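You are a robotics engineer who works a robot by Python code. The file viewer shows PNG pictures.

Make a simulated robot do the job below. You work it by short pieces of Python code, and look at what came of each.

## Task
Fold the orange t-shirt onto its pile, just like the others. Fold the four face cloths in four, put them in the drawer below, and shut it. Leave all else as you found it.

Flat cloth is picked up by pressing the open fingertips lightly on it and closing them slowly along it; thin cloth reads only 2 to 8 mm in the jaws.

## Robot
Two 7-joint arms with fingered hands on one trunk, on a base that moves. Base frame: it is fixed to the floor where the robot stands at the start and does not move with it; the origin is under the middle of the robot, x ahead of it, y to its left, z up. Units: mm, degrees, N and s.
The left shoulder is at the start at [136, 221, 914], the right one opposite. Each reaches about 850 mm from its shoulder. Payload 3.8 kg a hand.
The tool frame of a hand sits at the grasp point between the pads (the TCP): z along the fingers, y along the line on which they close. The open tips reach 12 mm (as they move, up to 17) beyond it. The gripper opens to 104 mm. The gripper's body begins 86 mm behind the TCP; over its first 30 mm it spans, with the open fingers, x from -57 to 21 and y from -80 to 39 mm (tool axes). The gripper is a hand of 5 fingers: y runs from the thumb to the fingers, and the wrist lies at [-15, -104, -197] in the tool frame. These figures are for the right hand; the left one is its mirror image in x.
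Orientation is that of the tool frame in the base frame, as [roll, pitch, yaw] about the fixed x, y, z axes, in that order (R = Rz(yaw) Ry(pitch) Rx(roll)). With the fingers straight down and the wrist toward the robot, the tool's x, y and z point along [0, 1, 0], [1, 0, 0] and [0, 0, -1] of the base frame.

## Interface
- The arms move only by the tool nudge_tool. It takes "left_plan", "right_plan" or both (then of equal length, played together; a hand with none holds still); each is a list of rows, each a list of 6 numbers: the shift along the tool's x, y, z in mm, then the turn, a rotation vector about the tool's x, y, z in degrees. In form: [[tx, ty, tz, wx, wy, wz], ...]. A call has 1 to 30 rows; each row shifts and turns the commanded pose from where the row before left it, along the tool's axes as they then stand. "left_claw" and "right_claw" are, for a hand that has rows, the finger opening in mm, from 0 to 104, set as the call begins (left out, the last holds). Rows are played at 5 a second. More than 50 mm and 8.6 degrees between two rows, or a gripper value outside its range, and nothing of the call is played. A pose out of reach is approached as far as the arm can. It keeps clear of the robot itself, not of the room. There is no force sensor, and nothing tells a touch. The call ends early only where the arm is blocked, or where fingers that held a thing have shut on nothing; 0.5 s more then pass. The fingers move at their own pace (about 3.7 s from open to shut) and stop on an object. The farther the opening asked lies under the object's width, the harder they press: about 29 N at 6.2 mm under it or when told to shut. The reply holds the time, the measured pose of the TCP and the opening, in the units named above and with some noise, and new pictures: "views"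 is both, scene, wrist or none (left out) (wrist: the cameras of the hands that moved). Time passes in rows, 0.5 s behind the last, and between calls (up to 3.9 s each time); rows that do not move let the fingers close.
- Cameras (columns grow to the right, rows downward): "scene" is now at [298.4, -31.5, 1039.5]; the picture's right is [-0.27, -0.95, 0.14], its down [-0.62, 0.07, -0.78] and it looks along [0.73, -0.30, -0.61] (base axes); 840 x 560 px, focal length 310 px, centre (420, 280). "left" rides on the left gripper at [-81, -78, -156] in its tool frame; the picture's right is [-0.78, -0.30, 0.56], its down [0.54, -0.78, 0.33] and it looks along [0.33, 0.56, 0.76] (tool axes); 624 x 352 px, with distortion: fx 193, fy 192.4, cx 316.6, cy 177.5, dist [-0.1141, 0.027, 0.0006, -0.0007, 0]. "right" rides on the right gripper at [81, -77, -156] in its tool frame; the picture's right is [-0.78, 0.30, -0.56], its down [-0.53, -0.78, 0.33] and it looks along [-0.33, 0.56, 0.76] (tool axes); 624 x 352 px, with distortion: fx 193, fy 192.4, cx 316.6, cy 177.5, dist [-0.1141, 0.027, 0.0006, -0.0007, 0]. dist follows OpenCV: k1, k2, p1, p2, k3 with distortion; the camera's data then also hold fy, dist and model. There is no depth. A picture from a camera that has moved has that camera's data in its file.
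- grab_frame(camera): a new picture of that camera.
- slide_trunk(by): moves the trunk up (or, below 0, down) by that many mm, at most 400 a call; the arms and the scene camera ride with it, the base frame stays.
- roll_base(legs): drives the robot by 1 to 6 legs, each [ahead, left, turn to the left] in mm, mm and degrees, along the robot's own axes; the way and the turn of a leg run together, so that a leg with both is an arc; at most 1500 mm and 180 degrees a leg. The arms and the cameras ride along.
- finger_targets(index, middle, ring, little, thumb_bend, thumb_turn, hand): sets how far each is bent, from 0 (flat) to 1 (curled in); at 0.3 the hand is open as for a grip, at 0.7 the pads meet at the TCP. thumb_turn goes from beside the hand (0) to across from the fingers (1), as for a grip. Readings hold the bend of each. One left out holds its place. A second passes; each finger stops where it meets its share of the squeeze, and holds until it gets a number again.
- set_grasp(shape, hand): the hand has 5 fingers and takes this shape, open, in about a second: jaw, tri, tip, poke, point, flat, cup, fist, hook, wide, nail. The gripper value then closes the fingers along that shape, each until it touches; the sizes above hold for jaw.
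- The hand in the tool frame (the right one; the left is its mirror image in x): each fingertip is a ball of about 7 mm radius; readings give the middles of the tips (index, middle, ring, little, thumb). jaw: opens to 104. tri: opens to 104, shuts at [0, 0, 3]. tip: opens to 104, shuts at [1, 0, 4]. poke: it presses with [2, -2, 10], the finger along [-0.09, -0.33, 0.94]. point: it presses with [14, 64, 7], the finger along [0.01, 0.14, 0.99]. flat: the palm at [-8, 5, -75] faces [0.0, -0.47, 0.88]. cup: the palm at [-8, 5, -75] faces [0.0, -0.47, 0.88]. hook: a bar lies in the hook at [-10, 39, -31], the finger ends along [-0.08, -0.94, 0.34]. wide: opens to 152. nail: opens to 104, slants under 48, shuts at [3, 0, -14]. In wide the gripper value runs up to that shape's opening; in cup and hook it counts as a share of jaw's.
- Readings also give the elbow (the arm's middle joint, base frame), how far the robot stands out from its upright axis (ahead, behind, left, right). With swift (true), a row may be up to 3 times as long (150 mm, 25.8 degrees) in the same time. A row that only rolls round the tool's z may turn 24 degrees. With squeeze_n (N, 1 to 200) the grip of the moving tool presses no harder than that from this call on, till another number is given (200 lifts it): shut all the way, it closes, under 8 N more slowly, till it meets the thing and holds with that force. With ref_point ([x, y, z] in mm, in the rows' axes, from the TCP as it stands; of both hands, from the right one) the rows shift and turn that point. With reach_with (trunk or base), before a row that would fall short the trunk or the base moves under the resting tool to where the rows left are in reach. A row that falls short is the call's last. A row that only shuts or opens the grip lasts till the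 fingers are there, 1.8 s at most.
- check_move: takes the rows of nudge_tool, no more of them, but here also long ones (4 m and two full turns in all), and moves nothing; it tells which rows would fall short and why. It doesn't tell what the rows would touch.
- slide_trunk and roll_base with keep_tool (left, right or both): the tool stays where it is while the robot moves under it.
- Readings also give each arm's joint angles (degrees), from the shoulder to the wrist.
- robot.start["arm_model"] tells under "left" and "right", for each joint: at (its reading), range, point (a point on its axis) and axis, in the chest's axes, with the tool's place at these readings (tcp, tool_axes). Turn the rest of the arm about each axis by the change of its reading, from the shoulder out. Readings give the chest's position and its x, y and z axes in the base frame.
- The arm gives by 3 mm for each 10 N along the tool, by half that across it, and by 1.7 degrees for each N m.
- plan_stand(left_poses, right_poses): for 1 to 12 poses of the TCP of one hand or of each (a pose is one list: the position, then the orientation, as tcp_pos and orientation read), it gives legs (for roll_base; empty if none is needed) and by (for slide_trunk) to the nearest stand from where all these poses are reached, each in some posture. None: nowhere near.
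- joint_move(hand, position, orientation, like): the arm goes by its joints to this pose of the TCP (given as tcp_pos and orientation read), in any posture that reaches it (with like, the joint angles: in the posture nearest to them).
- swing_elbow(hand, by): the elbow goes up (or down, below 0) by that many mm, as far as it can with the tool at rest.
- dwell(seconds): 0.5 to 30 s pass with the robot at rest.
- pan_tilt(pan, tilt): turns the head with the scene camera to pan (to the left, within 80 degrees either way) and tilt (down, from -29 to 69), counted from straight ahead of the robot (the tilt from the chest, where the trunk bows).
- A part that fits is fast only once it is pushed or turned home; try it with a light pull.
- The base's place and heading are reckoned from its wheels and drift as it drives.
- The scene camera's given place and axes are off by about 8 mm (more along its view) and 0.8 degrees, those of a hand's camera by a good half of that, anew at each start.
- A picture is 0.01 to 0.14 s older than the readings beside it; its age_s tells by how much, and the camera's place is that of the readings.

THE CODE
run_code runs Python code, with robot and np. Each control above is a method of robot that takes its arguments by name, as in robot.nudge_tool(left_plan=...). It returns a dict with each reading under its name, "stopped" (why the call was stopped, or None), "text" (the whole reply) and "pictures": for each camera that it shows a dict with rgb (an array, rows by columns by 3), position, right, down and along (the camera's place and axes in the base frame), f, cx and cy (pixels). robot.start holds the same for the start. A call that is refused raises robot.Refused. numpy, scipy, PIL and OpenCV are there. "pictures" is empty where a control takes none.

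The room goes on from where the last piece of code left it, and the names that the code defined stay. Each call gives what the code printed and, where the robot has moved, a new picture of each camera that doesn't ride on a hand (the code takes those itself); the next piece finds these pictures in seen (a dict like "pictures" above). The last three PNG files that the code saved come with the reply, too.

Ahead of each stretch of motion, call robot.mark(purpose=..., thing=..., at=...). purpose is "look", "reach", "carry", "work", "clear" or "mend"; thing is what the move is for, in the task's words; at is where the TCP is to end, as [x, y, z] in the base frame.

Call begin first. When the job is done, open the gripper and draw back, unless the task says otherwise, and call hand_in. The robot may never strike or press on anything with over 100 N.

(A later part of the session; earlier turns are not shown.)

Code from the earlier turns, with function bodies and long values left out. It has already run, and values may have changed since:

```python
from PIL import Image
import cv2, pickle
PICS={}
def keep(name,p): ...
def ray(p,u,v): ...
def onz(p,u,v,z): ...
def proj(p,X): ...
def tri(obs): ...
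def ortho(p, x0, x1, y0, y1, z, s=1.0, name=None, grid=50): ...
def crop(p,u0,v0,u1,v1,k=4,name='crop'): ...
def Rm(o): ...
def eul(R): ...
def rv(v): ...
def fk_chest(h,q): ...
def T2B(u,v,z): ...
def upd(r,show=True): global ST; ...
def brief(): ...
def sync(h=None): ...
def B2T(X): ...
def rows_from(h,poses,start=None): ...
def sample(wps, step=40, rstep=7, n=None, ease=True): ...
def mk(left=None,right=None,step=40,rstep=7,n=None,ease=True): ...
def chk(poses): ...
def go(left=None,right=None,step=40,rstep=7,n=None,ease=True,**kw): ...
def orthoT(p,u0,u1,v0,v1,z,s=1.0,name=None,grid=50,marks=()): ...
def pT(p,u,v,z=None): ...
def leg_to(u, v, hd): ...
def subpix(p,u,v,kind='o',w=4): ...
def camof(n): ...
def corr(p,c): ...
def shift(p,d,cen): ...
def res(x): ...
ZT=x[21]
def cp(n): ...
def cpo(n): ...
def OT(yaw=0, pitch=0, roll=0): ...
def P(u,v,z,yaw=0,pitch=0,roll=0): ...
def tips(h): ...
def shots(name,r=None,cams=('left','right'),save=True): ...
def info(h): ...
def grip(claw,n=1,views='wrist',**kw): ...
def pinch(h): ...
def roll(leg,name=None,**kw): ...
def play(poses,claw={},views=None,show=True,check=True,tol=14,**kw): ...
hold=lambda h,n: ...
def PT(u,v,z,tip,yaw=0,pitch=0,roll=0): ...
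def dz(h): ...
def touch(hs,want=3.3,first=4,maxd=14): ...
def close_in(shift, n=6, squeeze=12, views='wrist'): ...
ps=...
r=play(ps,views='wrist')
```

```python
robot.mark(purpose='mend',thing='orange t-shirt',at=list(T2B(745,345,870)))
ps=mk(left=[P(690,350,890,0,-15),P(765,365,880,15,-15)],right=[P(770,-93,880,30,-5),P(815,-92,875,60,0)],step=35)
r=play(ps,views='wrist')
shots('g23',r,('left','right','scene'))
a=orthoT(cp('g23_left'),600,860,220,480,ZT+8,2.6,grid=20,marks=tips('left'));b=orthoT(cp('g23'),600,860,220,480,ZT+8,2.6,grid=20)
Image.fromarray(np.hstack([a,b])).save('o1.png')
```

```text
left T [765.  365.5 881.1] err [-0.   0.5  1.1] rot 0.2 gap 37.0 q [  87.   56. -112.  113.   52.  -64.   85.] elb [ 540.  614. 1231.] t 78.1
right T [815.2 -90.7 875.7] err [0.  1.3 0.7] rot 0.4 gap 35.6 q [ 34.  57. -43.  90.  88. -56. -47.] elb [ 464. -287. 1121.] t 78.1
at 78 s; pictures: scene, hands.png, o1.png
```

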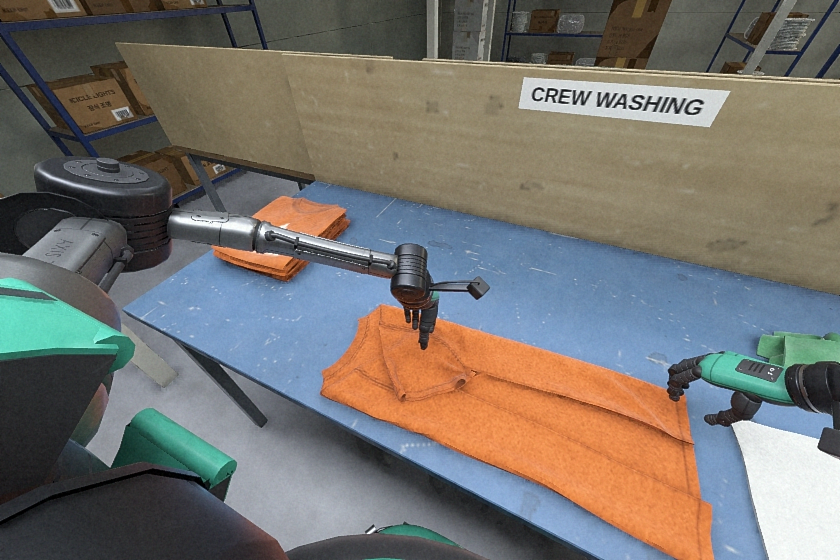

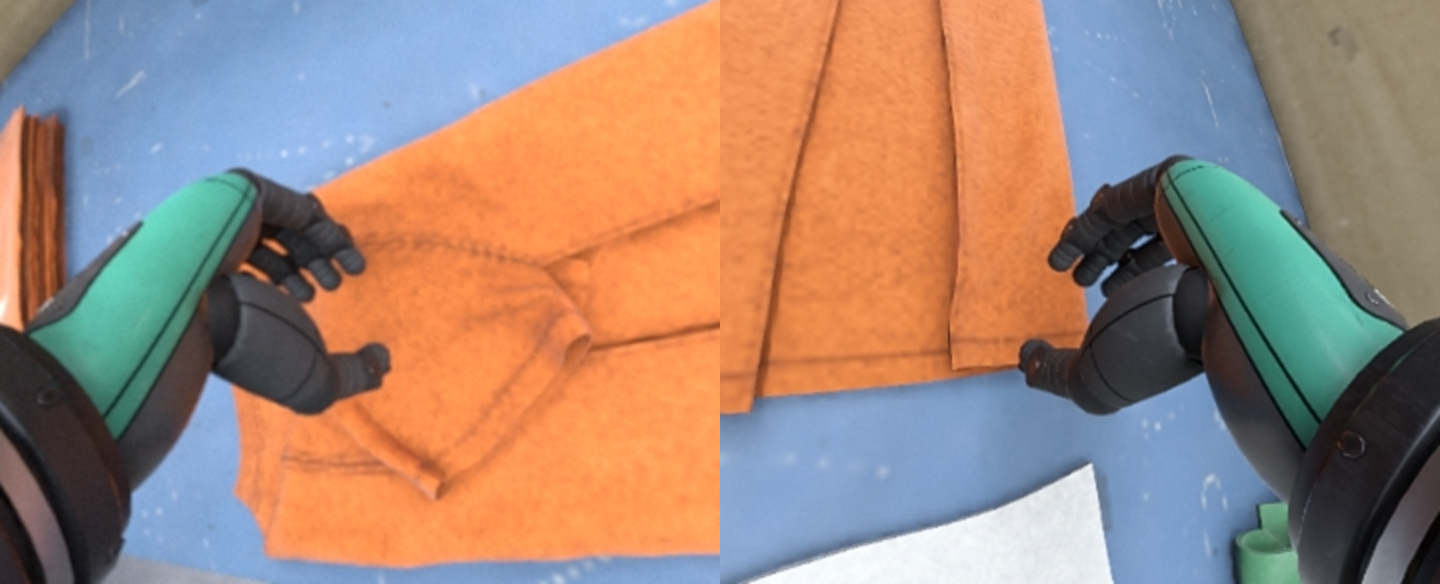

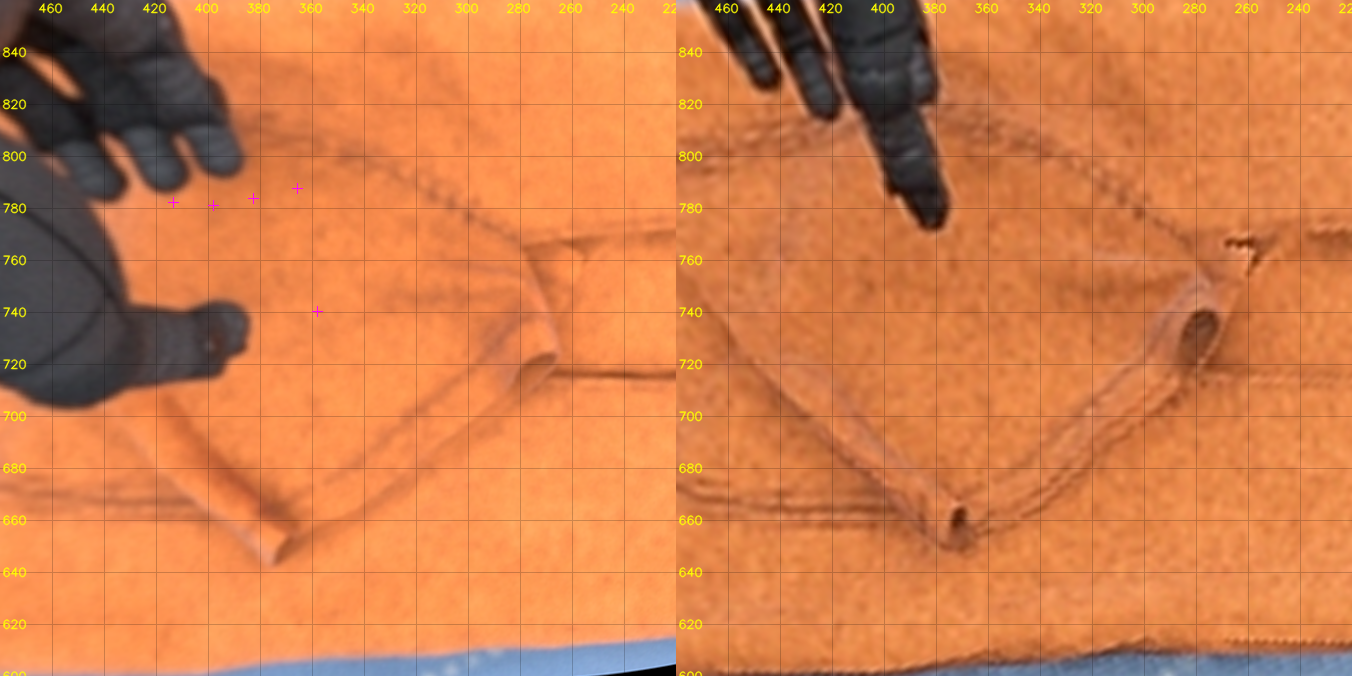

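```python
robot.mark(purpose='reach',thing='orange t-shirt',at=list(T2B(660,-91,820)))
ps=mk(left=[P(700,150,895,-45,-5),P(660,-70,860,-88,1),P(660,-90,830,-90,1.5)],right=[P(822,-92,872,70,1),P(830,-92,855,84,2),P(831,-91,830,85,2)],step=45,rstep=8)
r=play(ps,claw={'left':38,'right':38},views='wrist')
shots('g24',r,('left','right','scene'))
a=orthoT(cp('g24_left'),580,920,-200,40,ZT+3,2.4,marks=np.r_[tips('left'),tips('right')]);b=orthoT(cp('g24_right'),580,920,-200,40,ZT+3,2.4,marks=np.r_[tips('left'),tips('right')])
Image.fromarray(np.hstack([a,b])).save('o1.png')
```

```text
left T [657.5 -89.3 830.1] err [-2.6  0.4  0.1] rot 0.5 gap 38.6 q [  68.   -7. -104.   70.   77.  -35.  -11.] elb [ 612.  324. 1134.] t 81.8
right T [831.3 -91.  830.6] err [0.3 0.  0.6] rot 0.2 gap 37.1 q [ 42.  43. -45.  64.  96. -73. -84.] elb [ 517. -235. 1097.] t 81.8
at 82 s; pictures: scene, hands.png, o1.png
```

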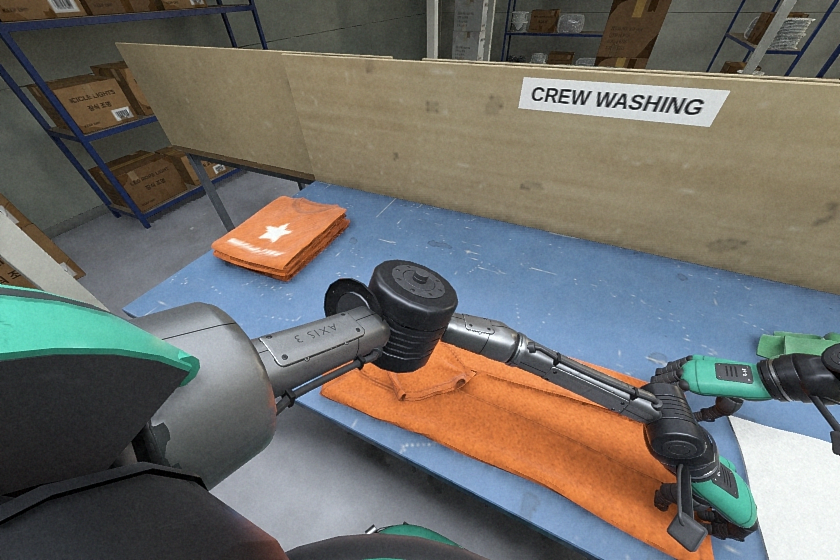

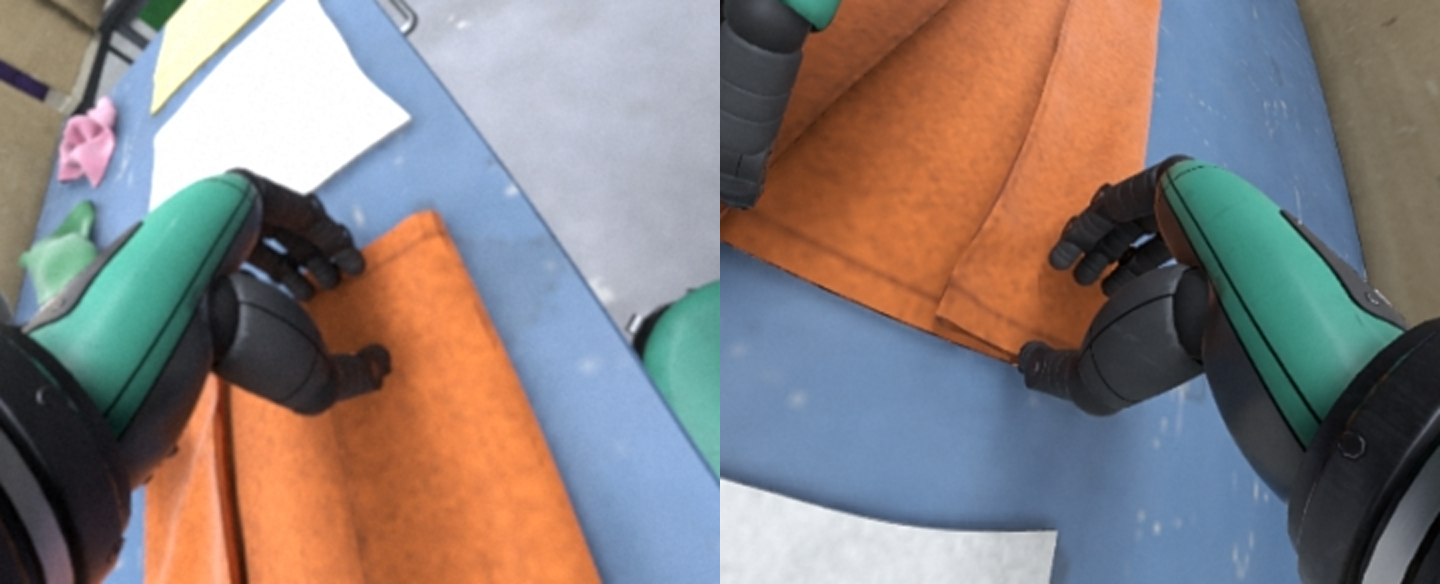

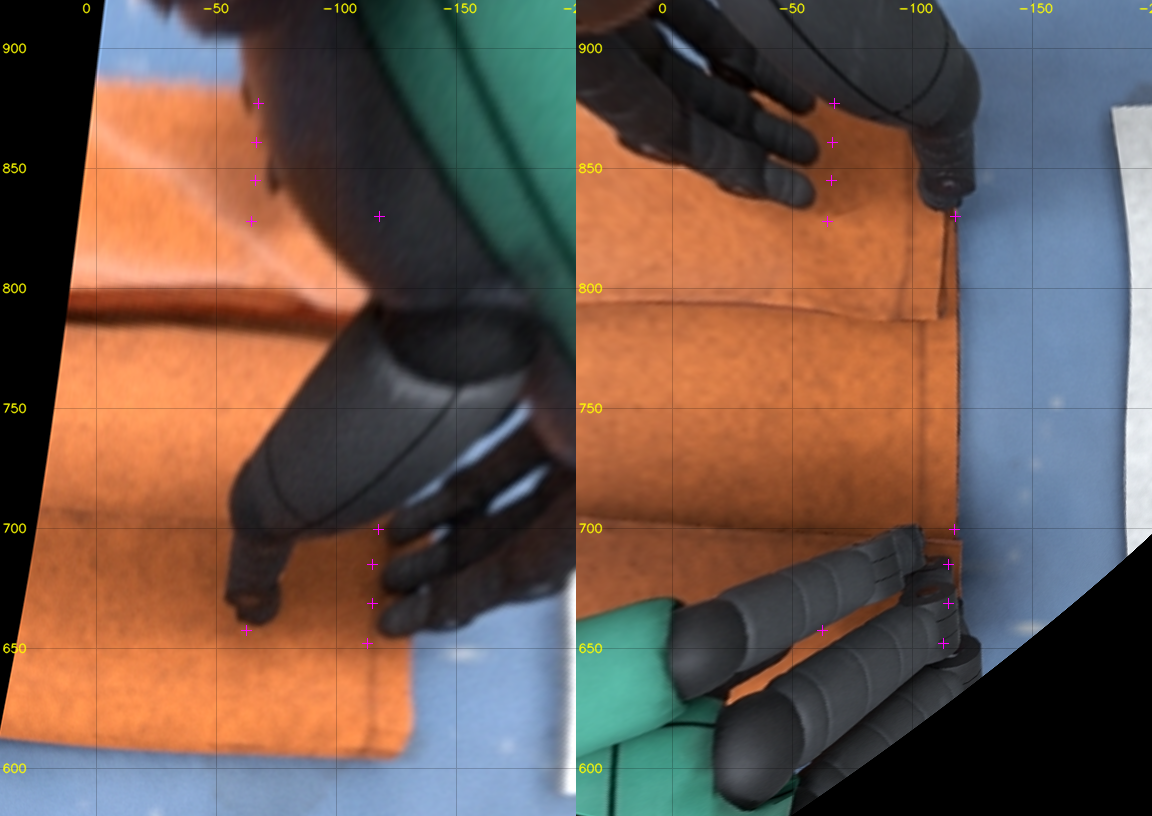

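```python
r=go(left=[P(661,-88,815,-90,1.5)],right=[P(831,-81,823,85,2)],n=3,show=False) if False else None
ps=mk(left=[P(661,-88,823,-90,1.5),P(661,-88,815,-90,1.5)],right=[P(831,-82,823,85,2),P(831,-82,814,85,2)],n=4)
play(ps,show=False);info('left');info('right')
touch(['left','right'],first=3)
robot.mark(purpose='work',thing='orange t-shirt',at=list(T2B(661,-72,818)))
r=close_in({'left':-16,'right':16},n=7,squeeze=18)
shots('g25',r)
```

```text
left cmd [661. -88. 815.] err [-1.9  0.5  3.3] rot [0.2 0.3 0.1] gap 38.8 tipz [  3.7   3.    0.2 -11.5   3.1] tipy [ 23.6  25.4  25.9  28.4 -27.1] abs z [815.1 815.9 818.8 830.7 814.6]
right cmd [831. -82. 814.] err [0.1 0.7 3. ] rot [ 0.3 -0.1  0.1] gap 37.8 tipz [  4.7   4.3   0.1 -12.    3.3] tipy [ 24.9  25.7  26.5  27.7 -28.1] abs z [813.  813.5 817.7 829.9 812.9]
left cmd [661. -88. 815.] err [-1.9  0.5  3.3] rot [0.2 0.3 0.1] gap 38.8 tipz [  3.7   3.    0.2 -11.5   3.1] tipy [ 23.6  25.4  25.9  28.4 -27.1] abs z [815.1 815.9 818.8 830.7 814.6]
right cmd [831. -82. 814.] err [0.1 0.7 3. ] rot [ 0.3 -0.1  0.1] gap 37.8 tipz [  4.7   4.3   0.1 -12.    3.3] tipy [ 24.9  25.7  26.5  27.7 -28.1] abs z [813.  813.5 817.7 829.9 812.9]
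left cmd [661. -72. 815.] err [-2.8 -0.4  4.2] rot [-0.1 -0.2  0.2] gap 0.0 tipz [  5.    4.4  -0.5 -11.9   4.1] tipy [  6.9   6.3   1.1   2.1 -10.8] abs z [814.4 814.9 819.6 831.  814.8]
[18.5 19.6]
right cmd [832.4 -66.1 814. ] err [-0.2  1.1  3.8] rot [ 0.3 -0.2  0.1] gap 0.0 tipz [  4.4   4.8  -0.3 -12.5   3.1] tipy [  4.5   3.2   0.1   1.4 -13.5] abs z [813.5 813.1 818.2 830.5 814.3]
[19.1 20.5]
at 85 s; pictures: scene, hands.png
```

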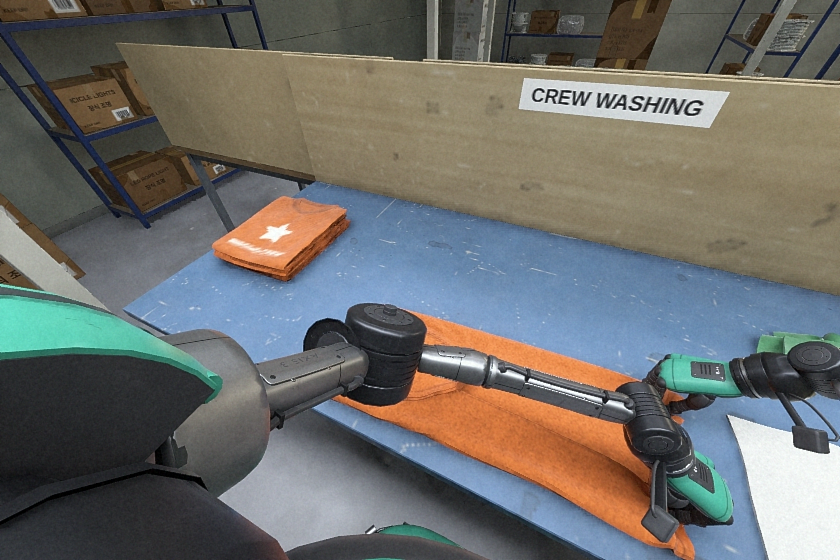

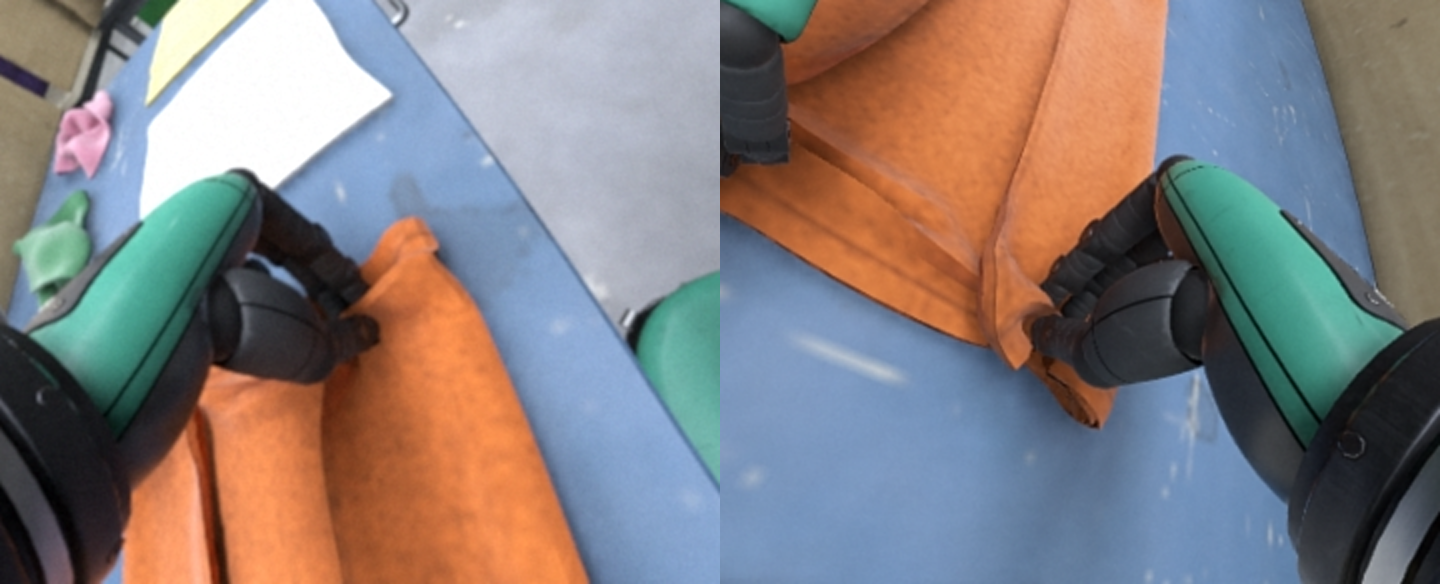

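```python
robot.mark(purpose='work',thing='orange t-shirt',at=list(T2B(652,480,840)))
ps=mk(left=[P(660,-58,860,-90,1),P(659,-10,915,-90,0),P(657,60,950,-90,0)],right=[P(832,-55,860,85,2),P(831,-10,915,85,2),P(829,60,950,85,2)],step=32)
r=play(ps,views='wrist');print(pinch('left'),pinch('right'))
shots('g26',r,('left','right','scene'))
```

```text
left T [656.   60.8 950.7] err [-1.1  0.7  0.7] rot 0.2 gap 0.0 q [ 66.  25. -83. 110.  71. -57.  -9.] elb [ 603.  488. 1139.] t 87.6
right T [829.   61.3 950. ] err [-0.2  1.3  0. ] rot 0.1 gap 0.0 q [ 51.  38. -49.  86.  88. -74. -53.] elb [ 549. -215. 1111.] t 87.6
[17.3 19.6] [17.6 20.3]
at 88 s; pictures: scene, hands.png
```

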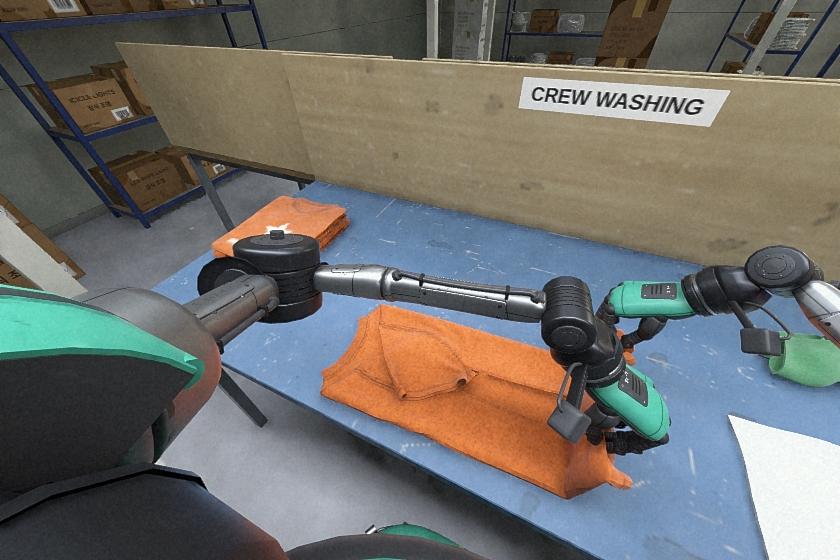

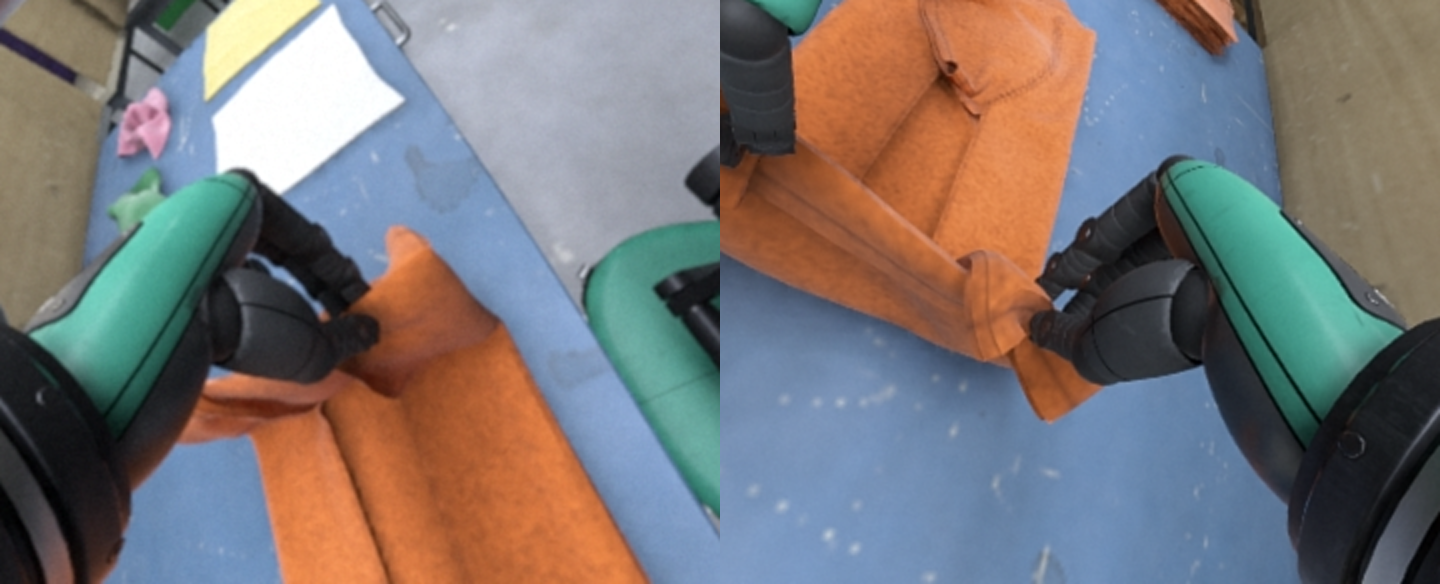

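```python
ps=mk(left=[P(656,110,985,-90,0)],right=[P(828,110,985,85,2)],step=32)
r=play(ps,show=False)
r=roll([0,235,0],'g27')
ps=mk(left=[P(652,425,935,-90,0),P(649,468,870,-90,-5)],right=[P(823,425,935,85,0),P(821,468,870,85,5)],step=32)
r=play(ps,views='wrist');print(pinch('left'),pinch('right'))
shots('g28',r,('left','right','scene'))
orthoT(cp('g28'),500,1000,50,700,ZT+5,1.6,'o2')
```

```text
base T [331.5 405.3] hd 5.7 t 91.9 L [657.  345.7 985.7] R [829.7 345.8 984.7]
left T [648.8 468.3 869.9] err [-0.3  0.2 -0.1] rot 0.2 gap 0.0 q [ 56.  53. -83. 119.  75. -52. -29.] elb [ 517.  842. 1144.] t 93.8
right T [820.6 468.1 870.1] err [-0.5  0.1  0.1] rot 0.2 gap 0.0 q [ 49.  15. -58.  72.  75. -61. -48.] elb [ 576.  132. 1072.] t 93.8
[17.3 19.6] [17.6 20.3]
at 94 s; pictures: scene, hands.png, o2.png
```

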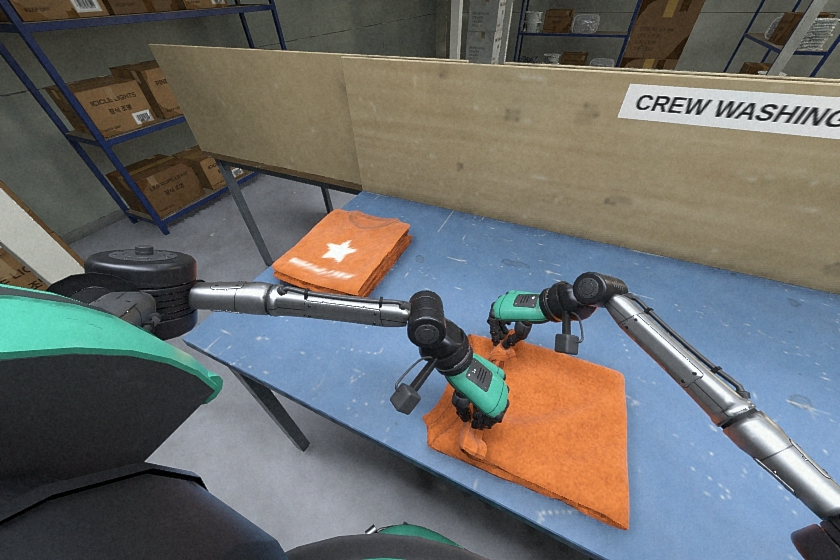

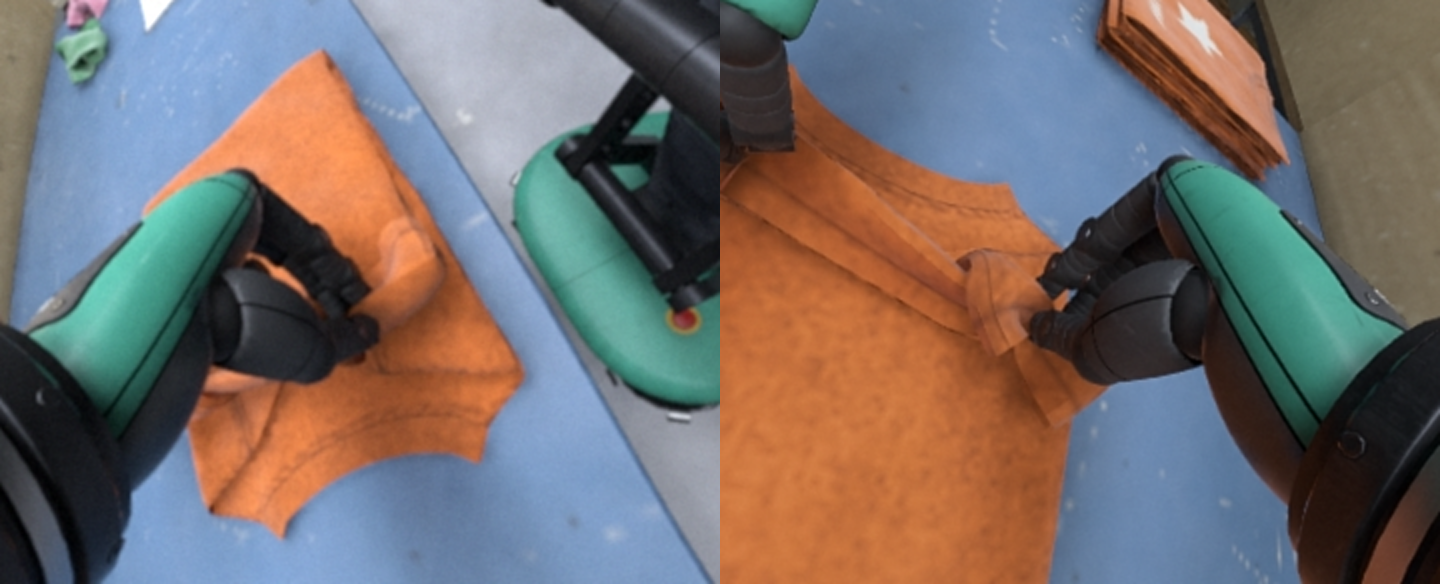

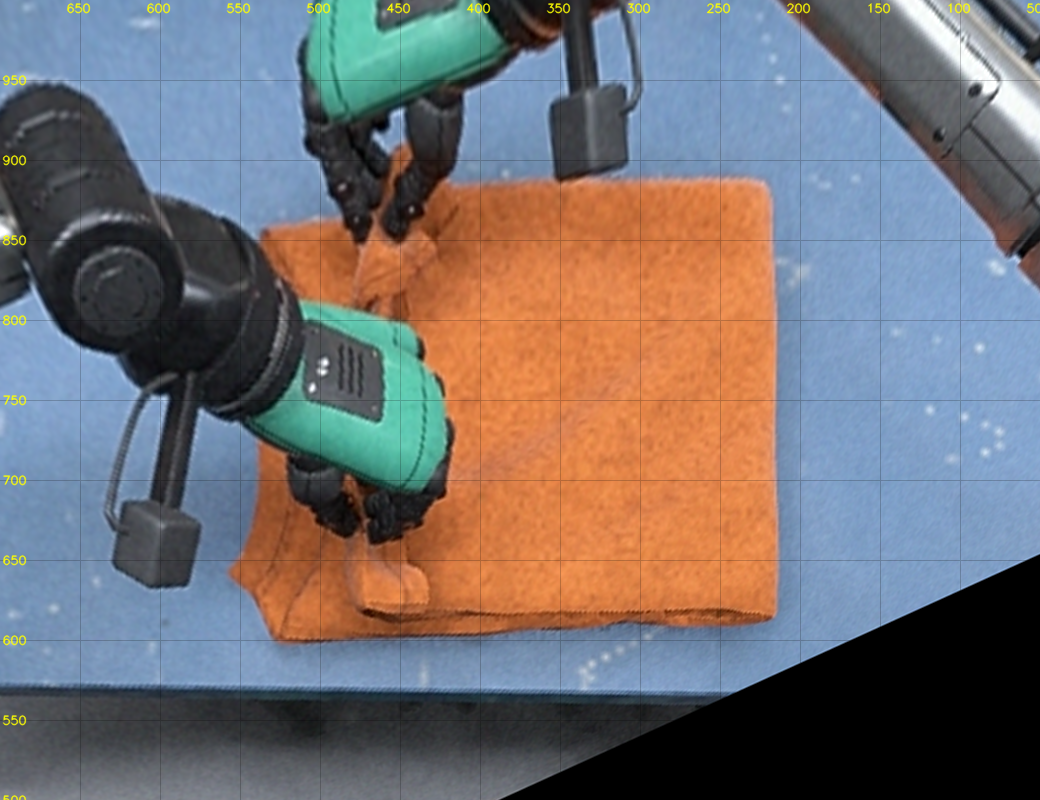

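```python
r=go(left=[P(648,476,838,-90,-8)],right=[P(819,476,838,85,8)],step=14,show=False)
robot.mark(purpose='clear',thing='orange t-shirt',at=list(T2B(648,560,880)))
ps=mk(left=[P(648,467,837,-90,-15)],right=[P(819,467,837,85,15)],n=6)
r=play(ps,claw={'left':40,'right':40},views='wrist')
print(tips('left').round(1),tips('right').round(1))
shots('g29',r,('left','right','scene'))
```

```text
left T [648.  467.7 837.6] err [-0.1  0.6  0.6] rot 0.1 gap 40.5 q [ 57.  46. -88. 115.  65. -59. -21.] elb [ 541.  813. 1131.] t 100.7
right T [818.3 467.3 837.4] err [-0.7  0.2  0.4] rot 0.3 gap 39.6 q [ 42.  15. -53.  68.  83. -55. -63.] elb [ 552.  129. 1048.] t 100.7
[[641.8 442.2 826.5]
 [659.6 443.2 827.2]
 [675.8 441.1 829.3]
 [691.1 436.  843. ]
 [647.7 495.8 841.8]] [[815.3 493.9 840.7]
 [830.9 493.1 839.7]
 [848.7 490.9 844.7]
 [862.3 489.1 856.4]
 [814.9 441.6 827.3]]
at 101 s; pictures: scene, hands.png
```

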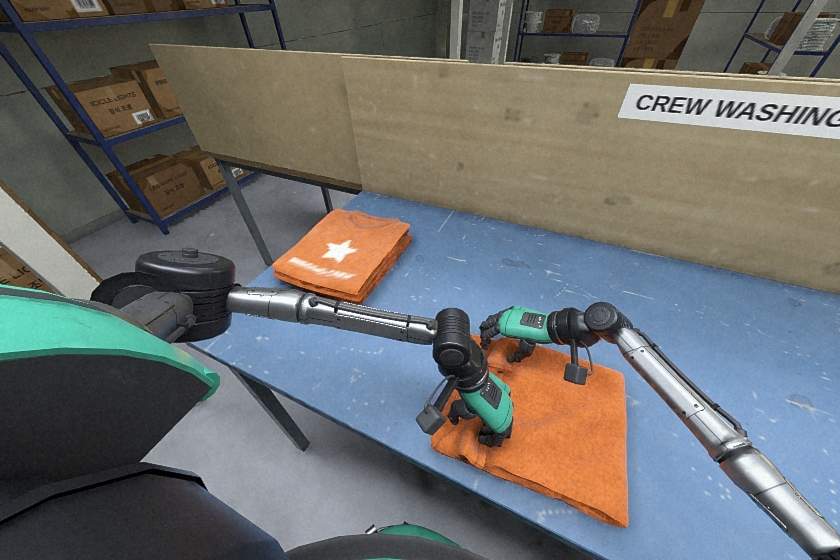

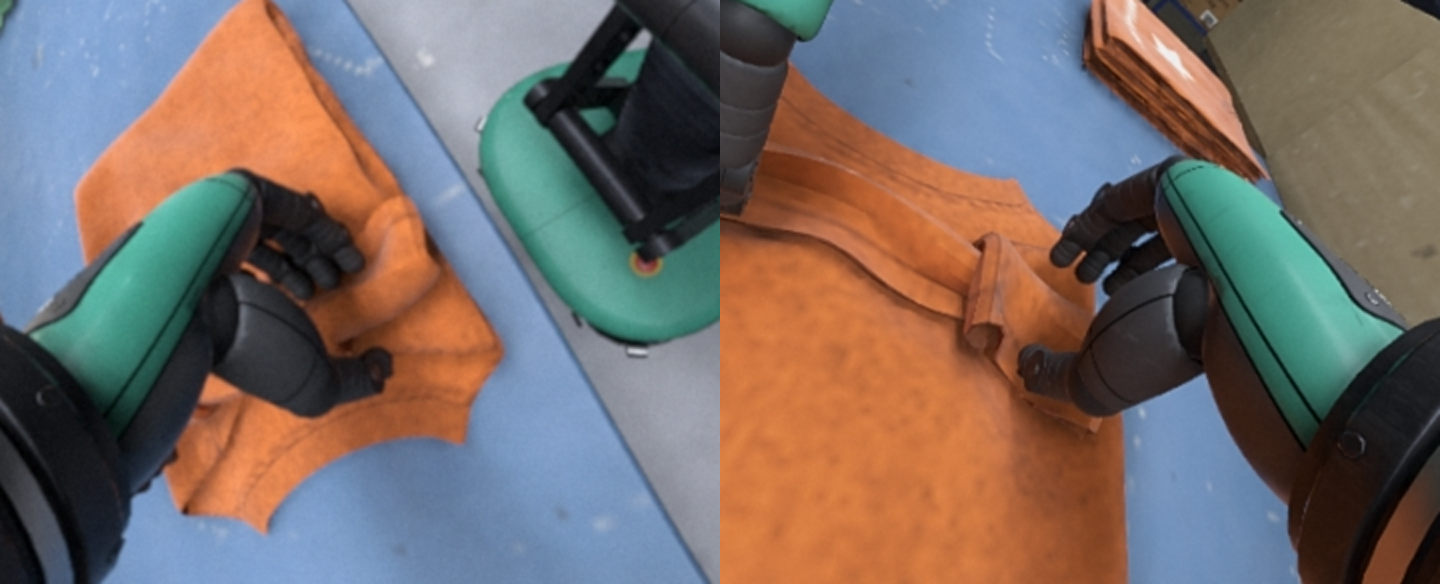

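```python
robot.mark(purpose='work',thing='orange t-shirt',at=list(T2B(648,575,837)))
ps=mk(left=[P(648,520,837,-90,-15)],right=[P(819,520,837,85,15)],step=14)
r=play(ps,views='wrist',show=False);info('left');info('right')
shots('g30',r,('left','right','scene'))
```

```text
left cmd [648. 520. 837.] err [-0.2 -0.   0.8] rot [ 0.1 -0.1  0. ] gap 41.7 tipz [  4.1   2.6   1.1 -13.4   3.2] tipy [ 27.4  26.8  27.8  29.3 -28.3] abs z [826.7 828.3 829.4 843.  842.1]
right cmd [819. 520. 837.] err [-0.  -0.1  0.8] rot [ 0.3 -0.   0.1] gap 39.1 tipz [  3.5   4.6  -0.4 -11.8   3.2] tipy [ 26.2  26.5  27.2  29.6 -27.6] abs z [841.1 840.1 845.1 856.7 827.7]
at 102 s; pictures: scene, hands.png
```

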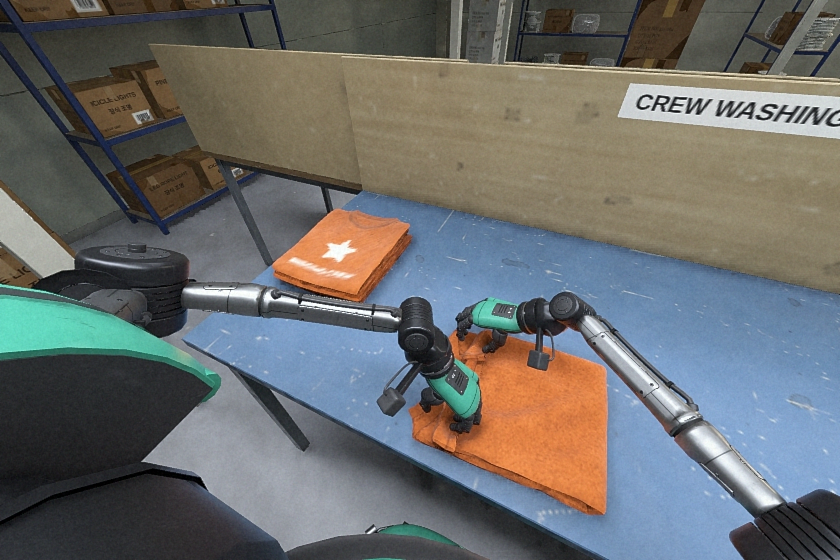

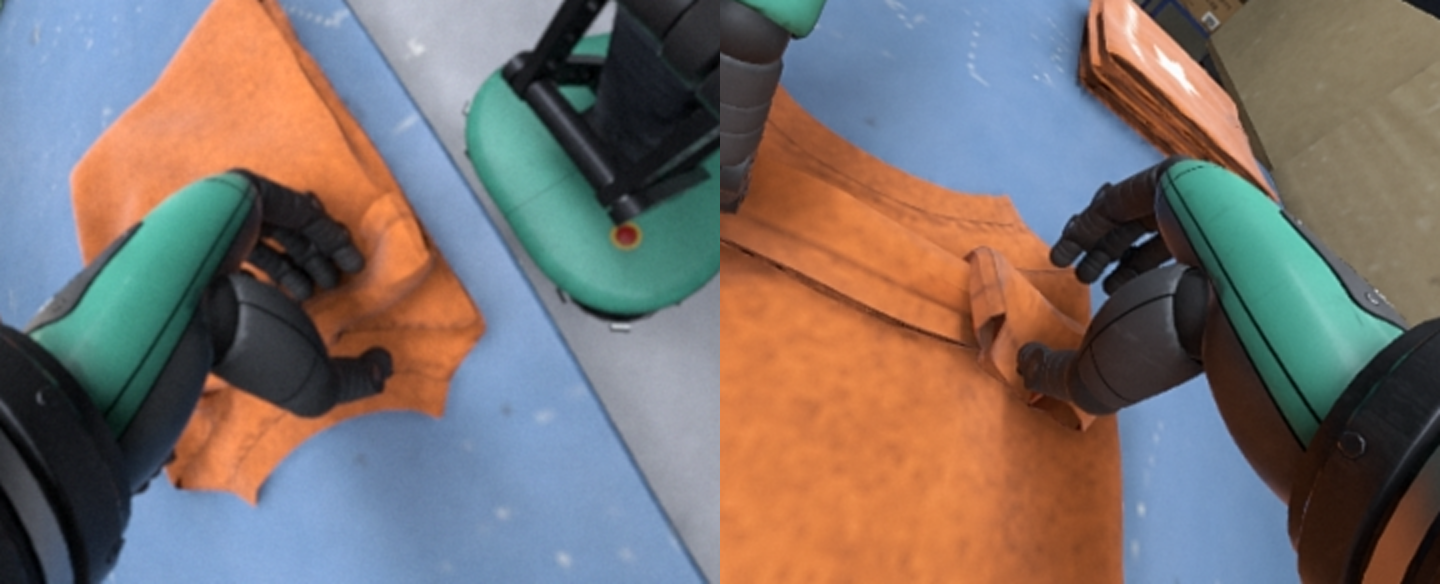

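```python
a=orthoT(cp('g30'),540,960,180,680,ZT+4,1.6);b=orthoT(cp('g30_left'),540,960,180,680,ZT+4,1.6)
Image.fromarray(np.hstack([a,b])).save('o1.png')
orthoT(cp('g30'),740,1240,740,1200,852,1.8,'o2')
ps=mk(left=[P(650,530,885,-90,-10),P(720,560,910,-92,-10),P(830,480,910,-100,-10),P(846,320,880,-108,-12)],
      right=[P(819,510,885,80,10),P(790,340,925,40,0),P(690,220,925,-20,-5),P(652,262,880,-68,-12)],step=48,rstep=8.3)
print(len(ps['left']));chk(ps)
```

```text
21
every row is in reach
left fingertips at the last pose, as now bent (base frame): [[796.0, 386.0, 871.0], [812.0, 382.0, 872.0], [829.0, 379.0, 874.0], [842.0, 371.0, 887.0], [812.0, 437.0, 884.0]]
right fingertips at the last pose, as now bent (base frame): [[637.0, 312.0, 871.0], [622.0, 303.0, 871.0], [607.0, 295.0, 875.0], [597.0, 283.0, 886.0], [606.0, 356.0, 883.0]]
at 102 s; pictures: scene, o1.png, o2.png
```

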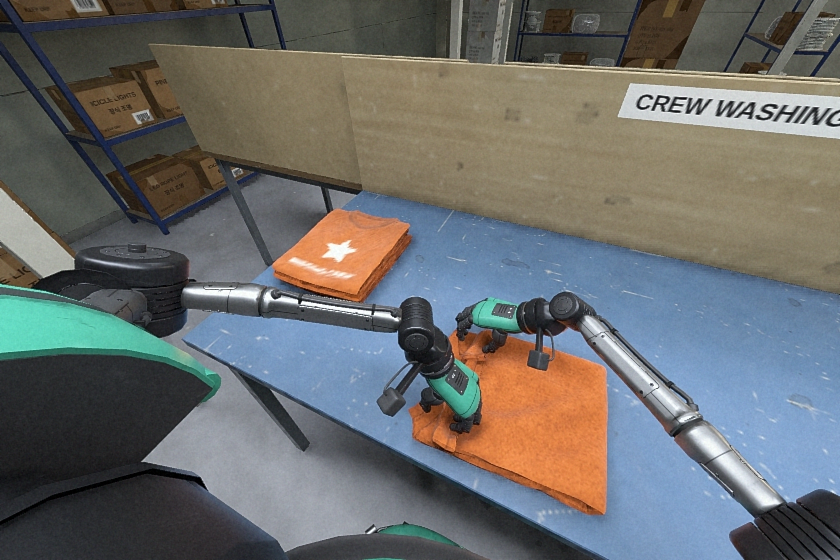

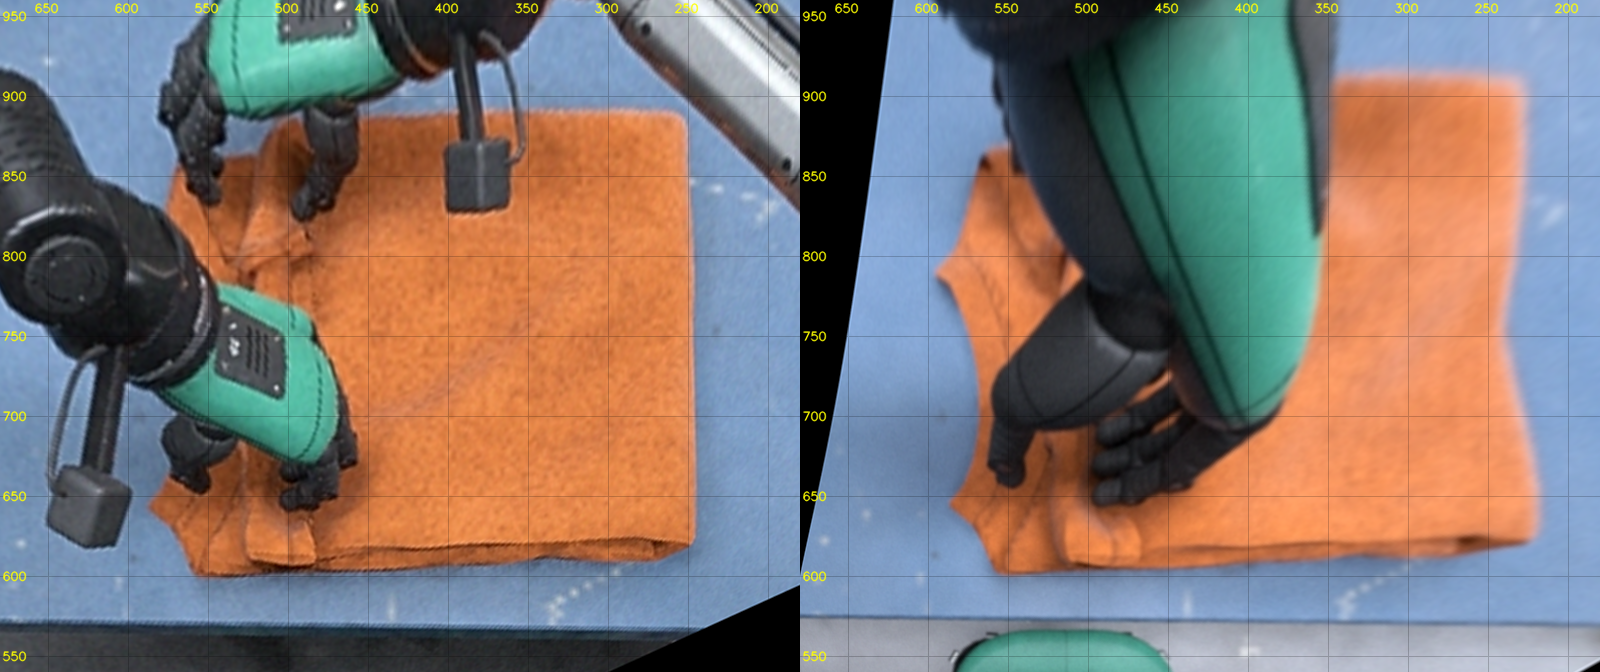

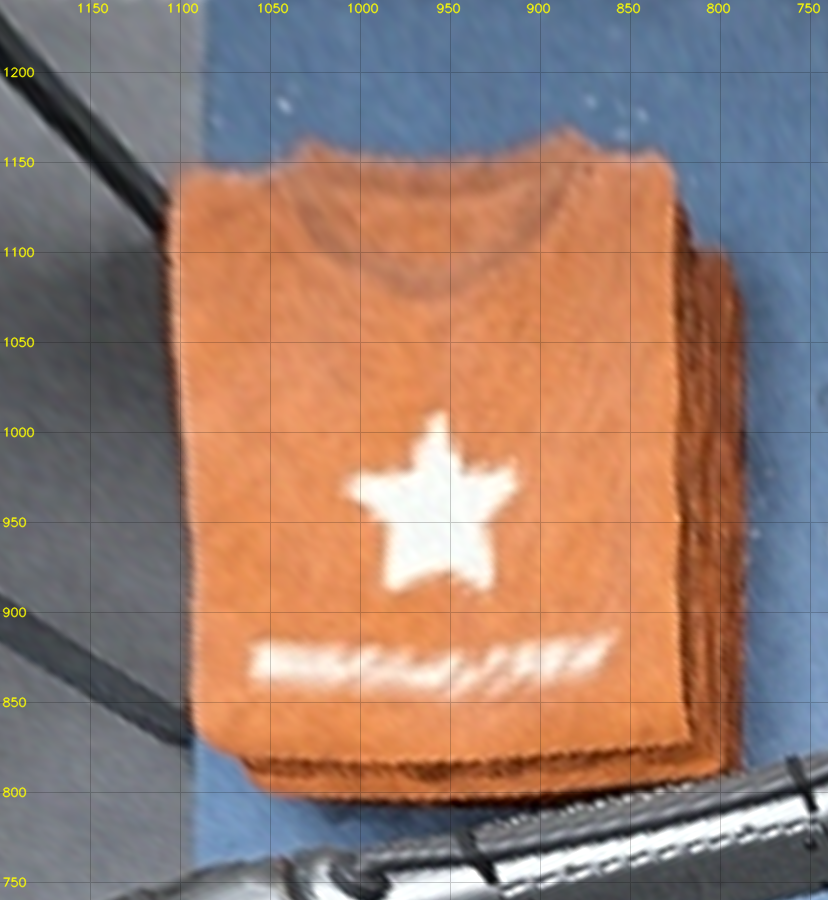

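```python
robot.mark(purpose='reach',thing='orange t-shirt',at=list(T2B(846,262,822)))
r=play(ps,claw={'left':54,'right':54},views='wrist')
shots('g31',r,('left','right','scene'))
ps=mk(left=[P(846,262,820,-108,-12)],right=[P(652,262,820,-72,-12)]);chk(ps)
a=orthoT(cp('g31_left'),540,960,150,500,ZT+10,1.9,marks=np.r_[tips('left'),tips('right')]);b=orthoT(cp('g31_right'),540,960,150,500,ZT+10,1.9,marks=np.r_[tips('left'),tips('right')])
Image.fromarray(np.hstack([a,b])).save('o1.png')
```

```text
left T [846.4 320.7 880.4] err [0.3 0.7 0.4] rot 0.2 gap 54.0 q [ 72.  -3. -82.  40.  93. -70. -70.] elb [ 628.  578. 1161.] t 107.4
right T [652.1 262.5 880.3] err [0.  0.5 0.3] rot 0.1 gap 53.3 q [  40.   43.  -70.  126.   33. -115.  138.] elb [ 505.    3. 1082.] t 107.4
left hand would fall short: row 3, 4 (row 3: joint 2 at its end (1 is at the shoulder); short by 29.0 mm and 0.0 degrees; the last pose is in reach with the trunk moved by -150.0 mm; with reach_with the robot looks for a place from which the rows are in reach)
left fingertips at the last pose, as now bent (base frame): [[801.0, 322.0, 810.0], [817.0, 317.0, 810.0], [834.0, 314.0, 813.0], [846.0, 306.0, 825.0], [820.0, 386.0, 825.0]]
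right fingertips at the last pose, as now bent (base frame): [[638.0, 304.0, 810.0], [623.0, 297.0, 810.0], [608.0, 289.0, 813.0], [596.0, 279.0, 825.0], [605.0, 364.0, 825.0]]
at 107 s; pictures: scene, hands.png, o1.png
```

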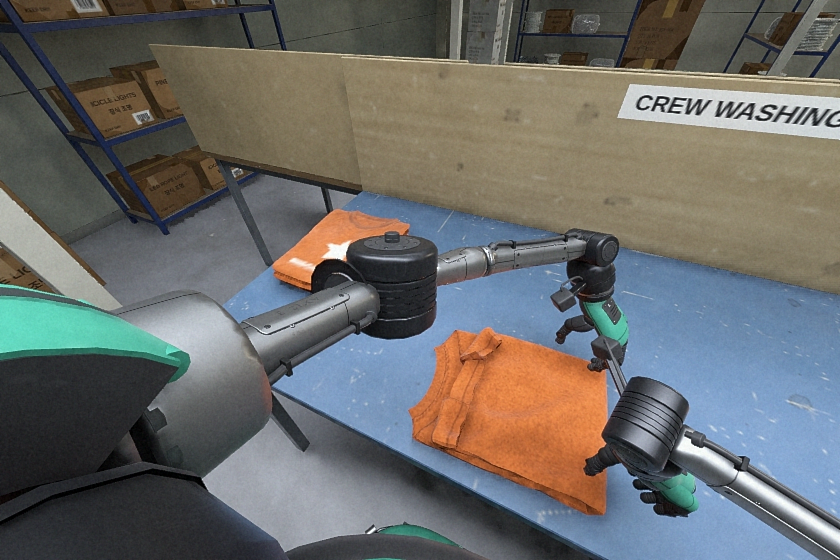

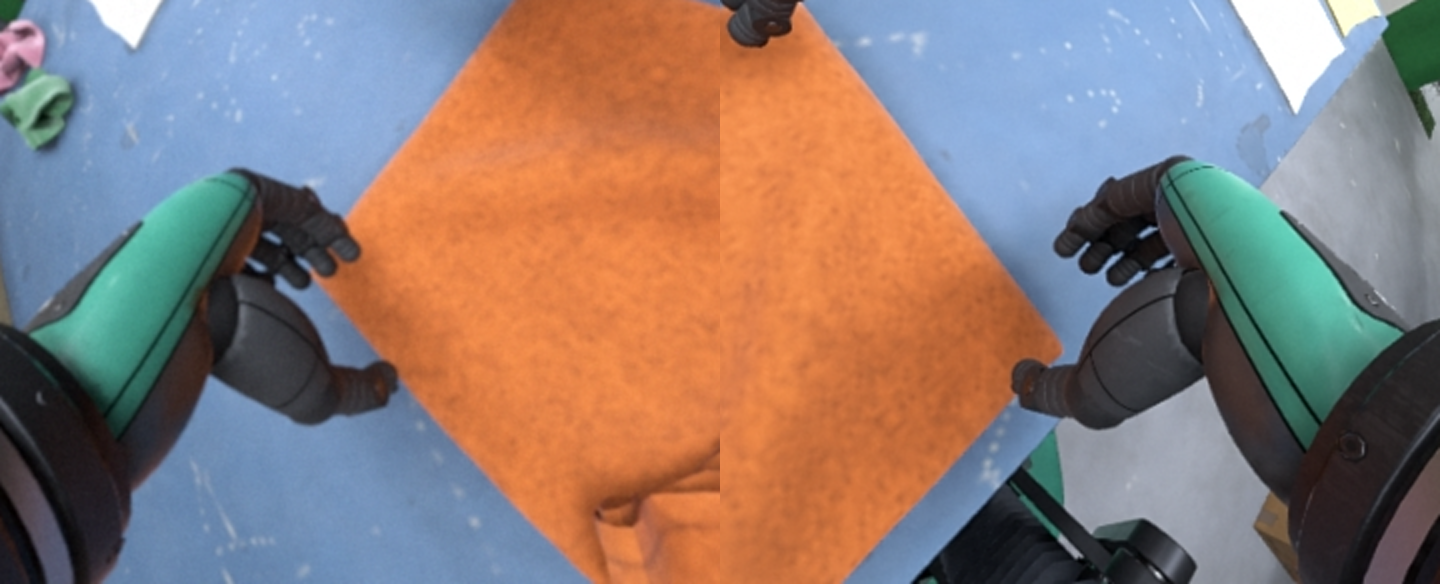

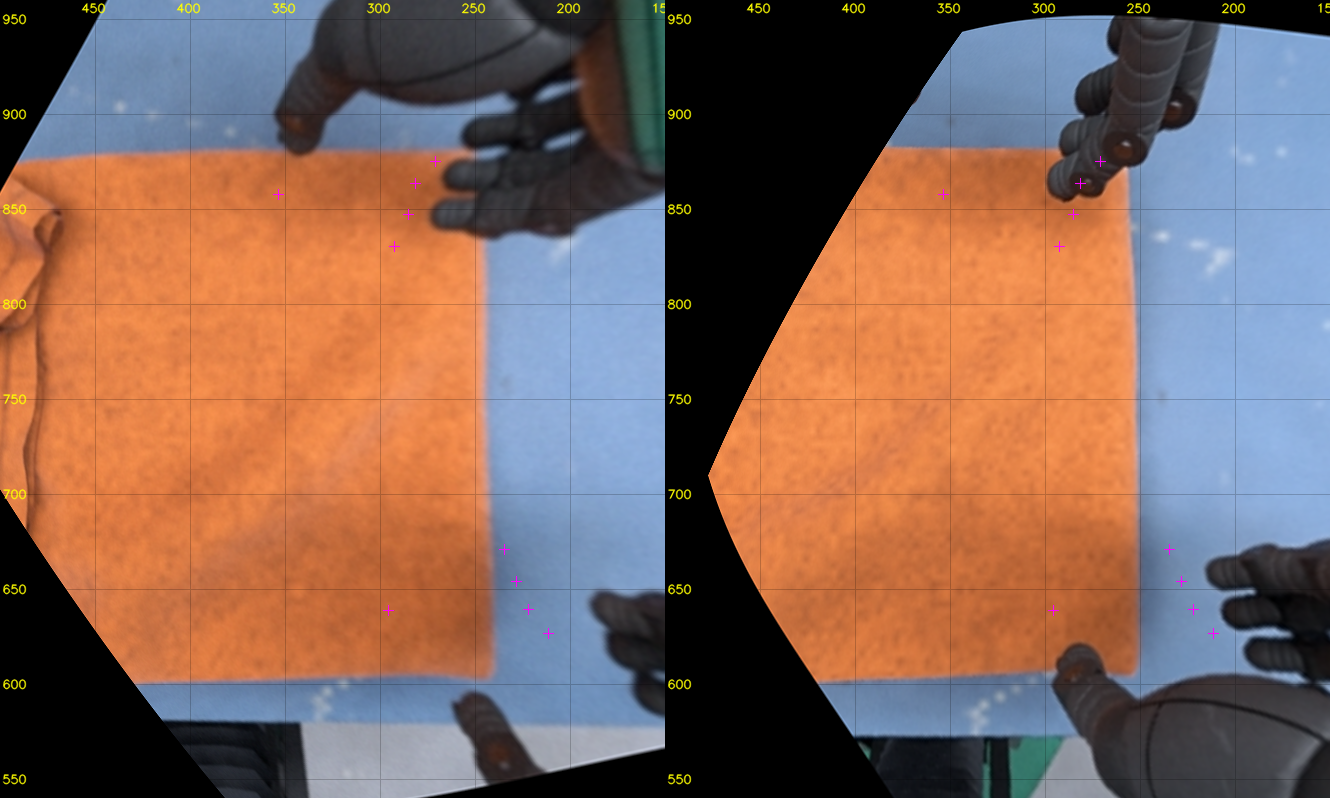

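```python
ims=[cv2.resize(PICS[n]['rgb'],None,fx=1.25,fy=1.25,interpolation=cv2.INTER_CUBIC) for n in['g28_left','g30_left','g31_right','g31_left']]
im=np.vstack([np.hstack(ims[:2]),np.hstack(ims[2:])]).astype(float)
Image.fromarray((255*(im/255)**.7).astype(np.uint8)).save('o1.png')
for n in['g28_left','g30_left','g31_right']: print(B2T(PICS[n]['position']))
print(robot.plan_stand(left_poses=[list(T2B(846,262,820))+list(eul(OT(-108,-12)))],right_poses=[list(T2B(652,262,820))+list(eul(OT(-72,-12)))])['text'])
```

```text
[ 568.02858834  532.4677012  1032.        ]
[ 566.70461573  554.53978984 1008.7       ]
[ 712.38601479  333.51350188 1047.7       ]
legs: [[0.0, 0.0, -15.0]]
by: -200.0
at 107 s; pictures: scene, o1.png
```

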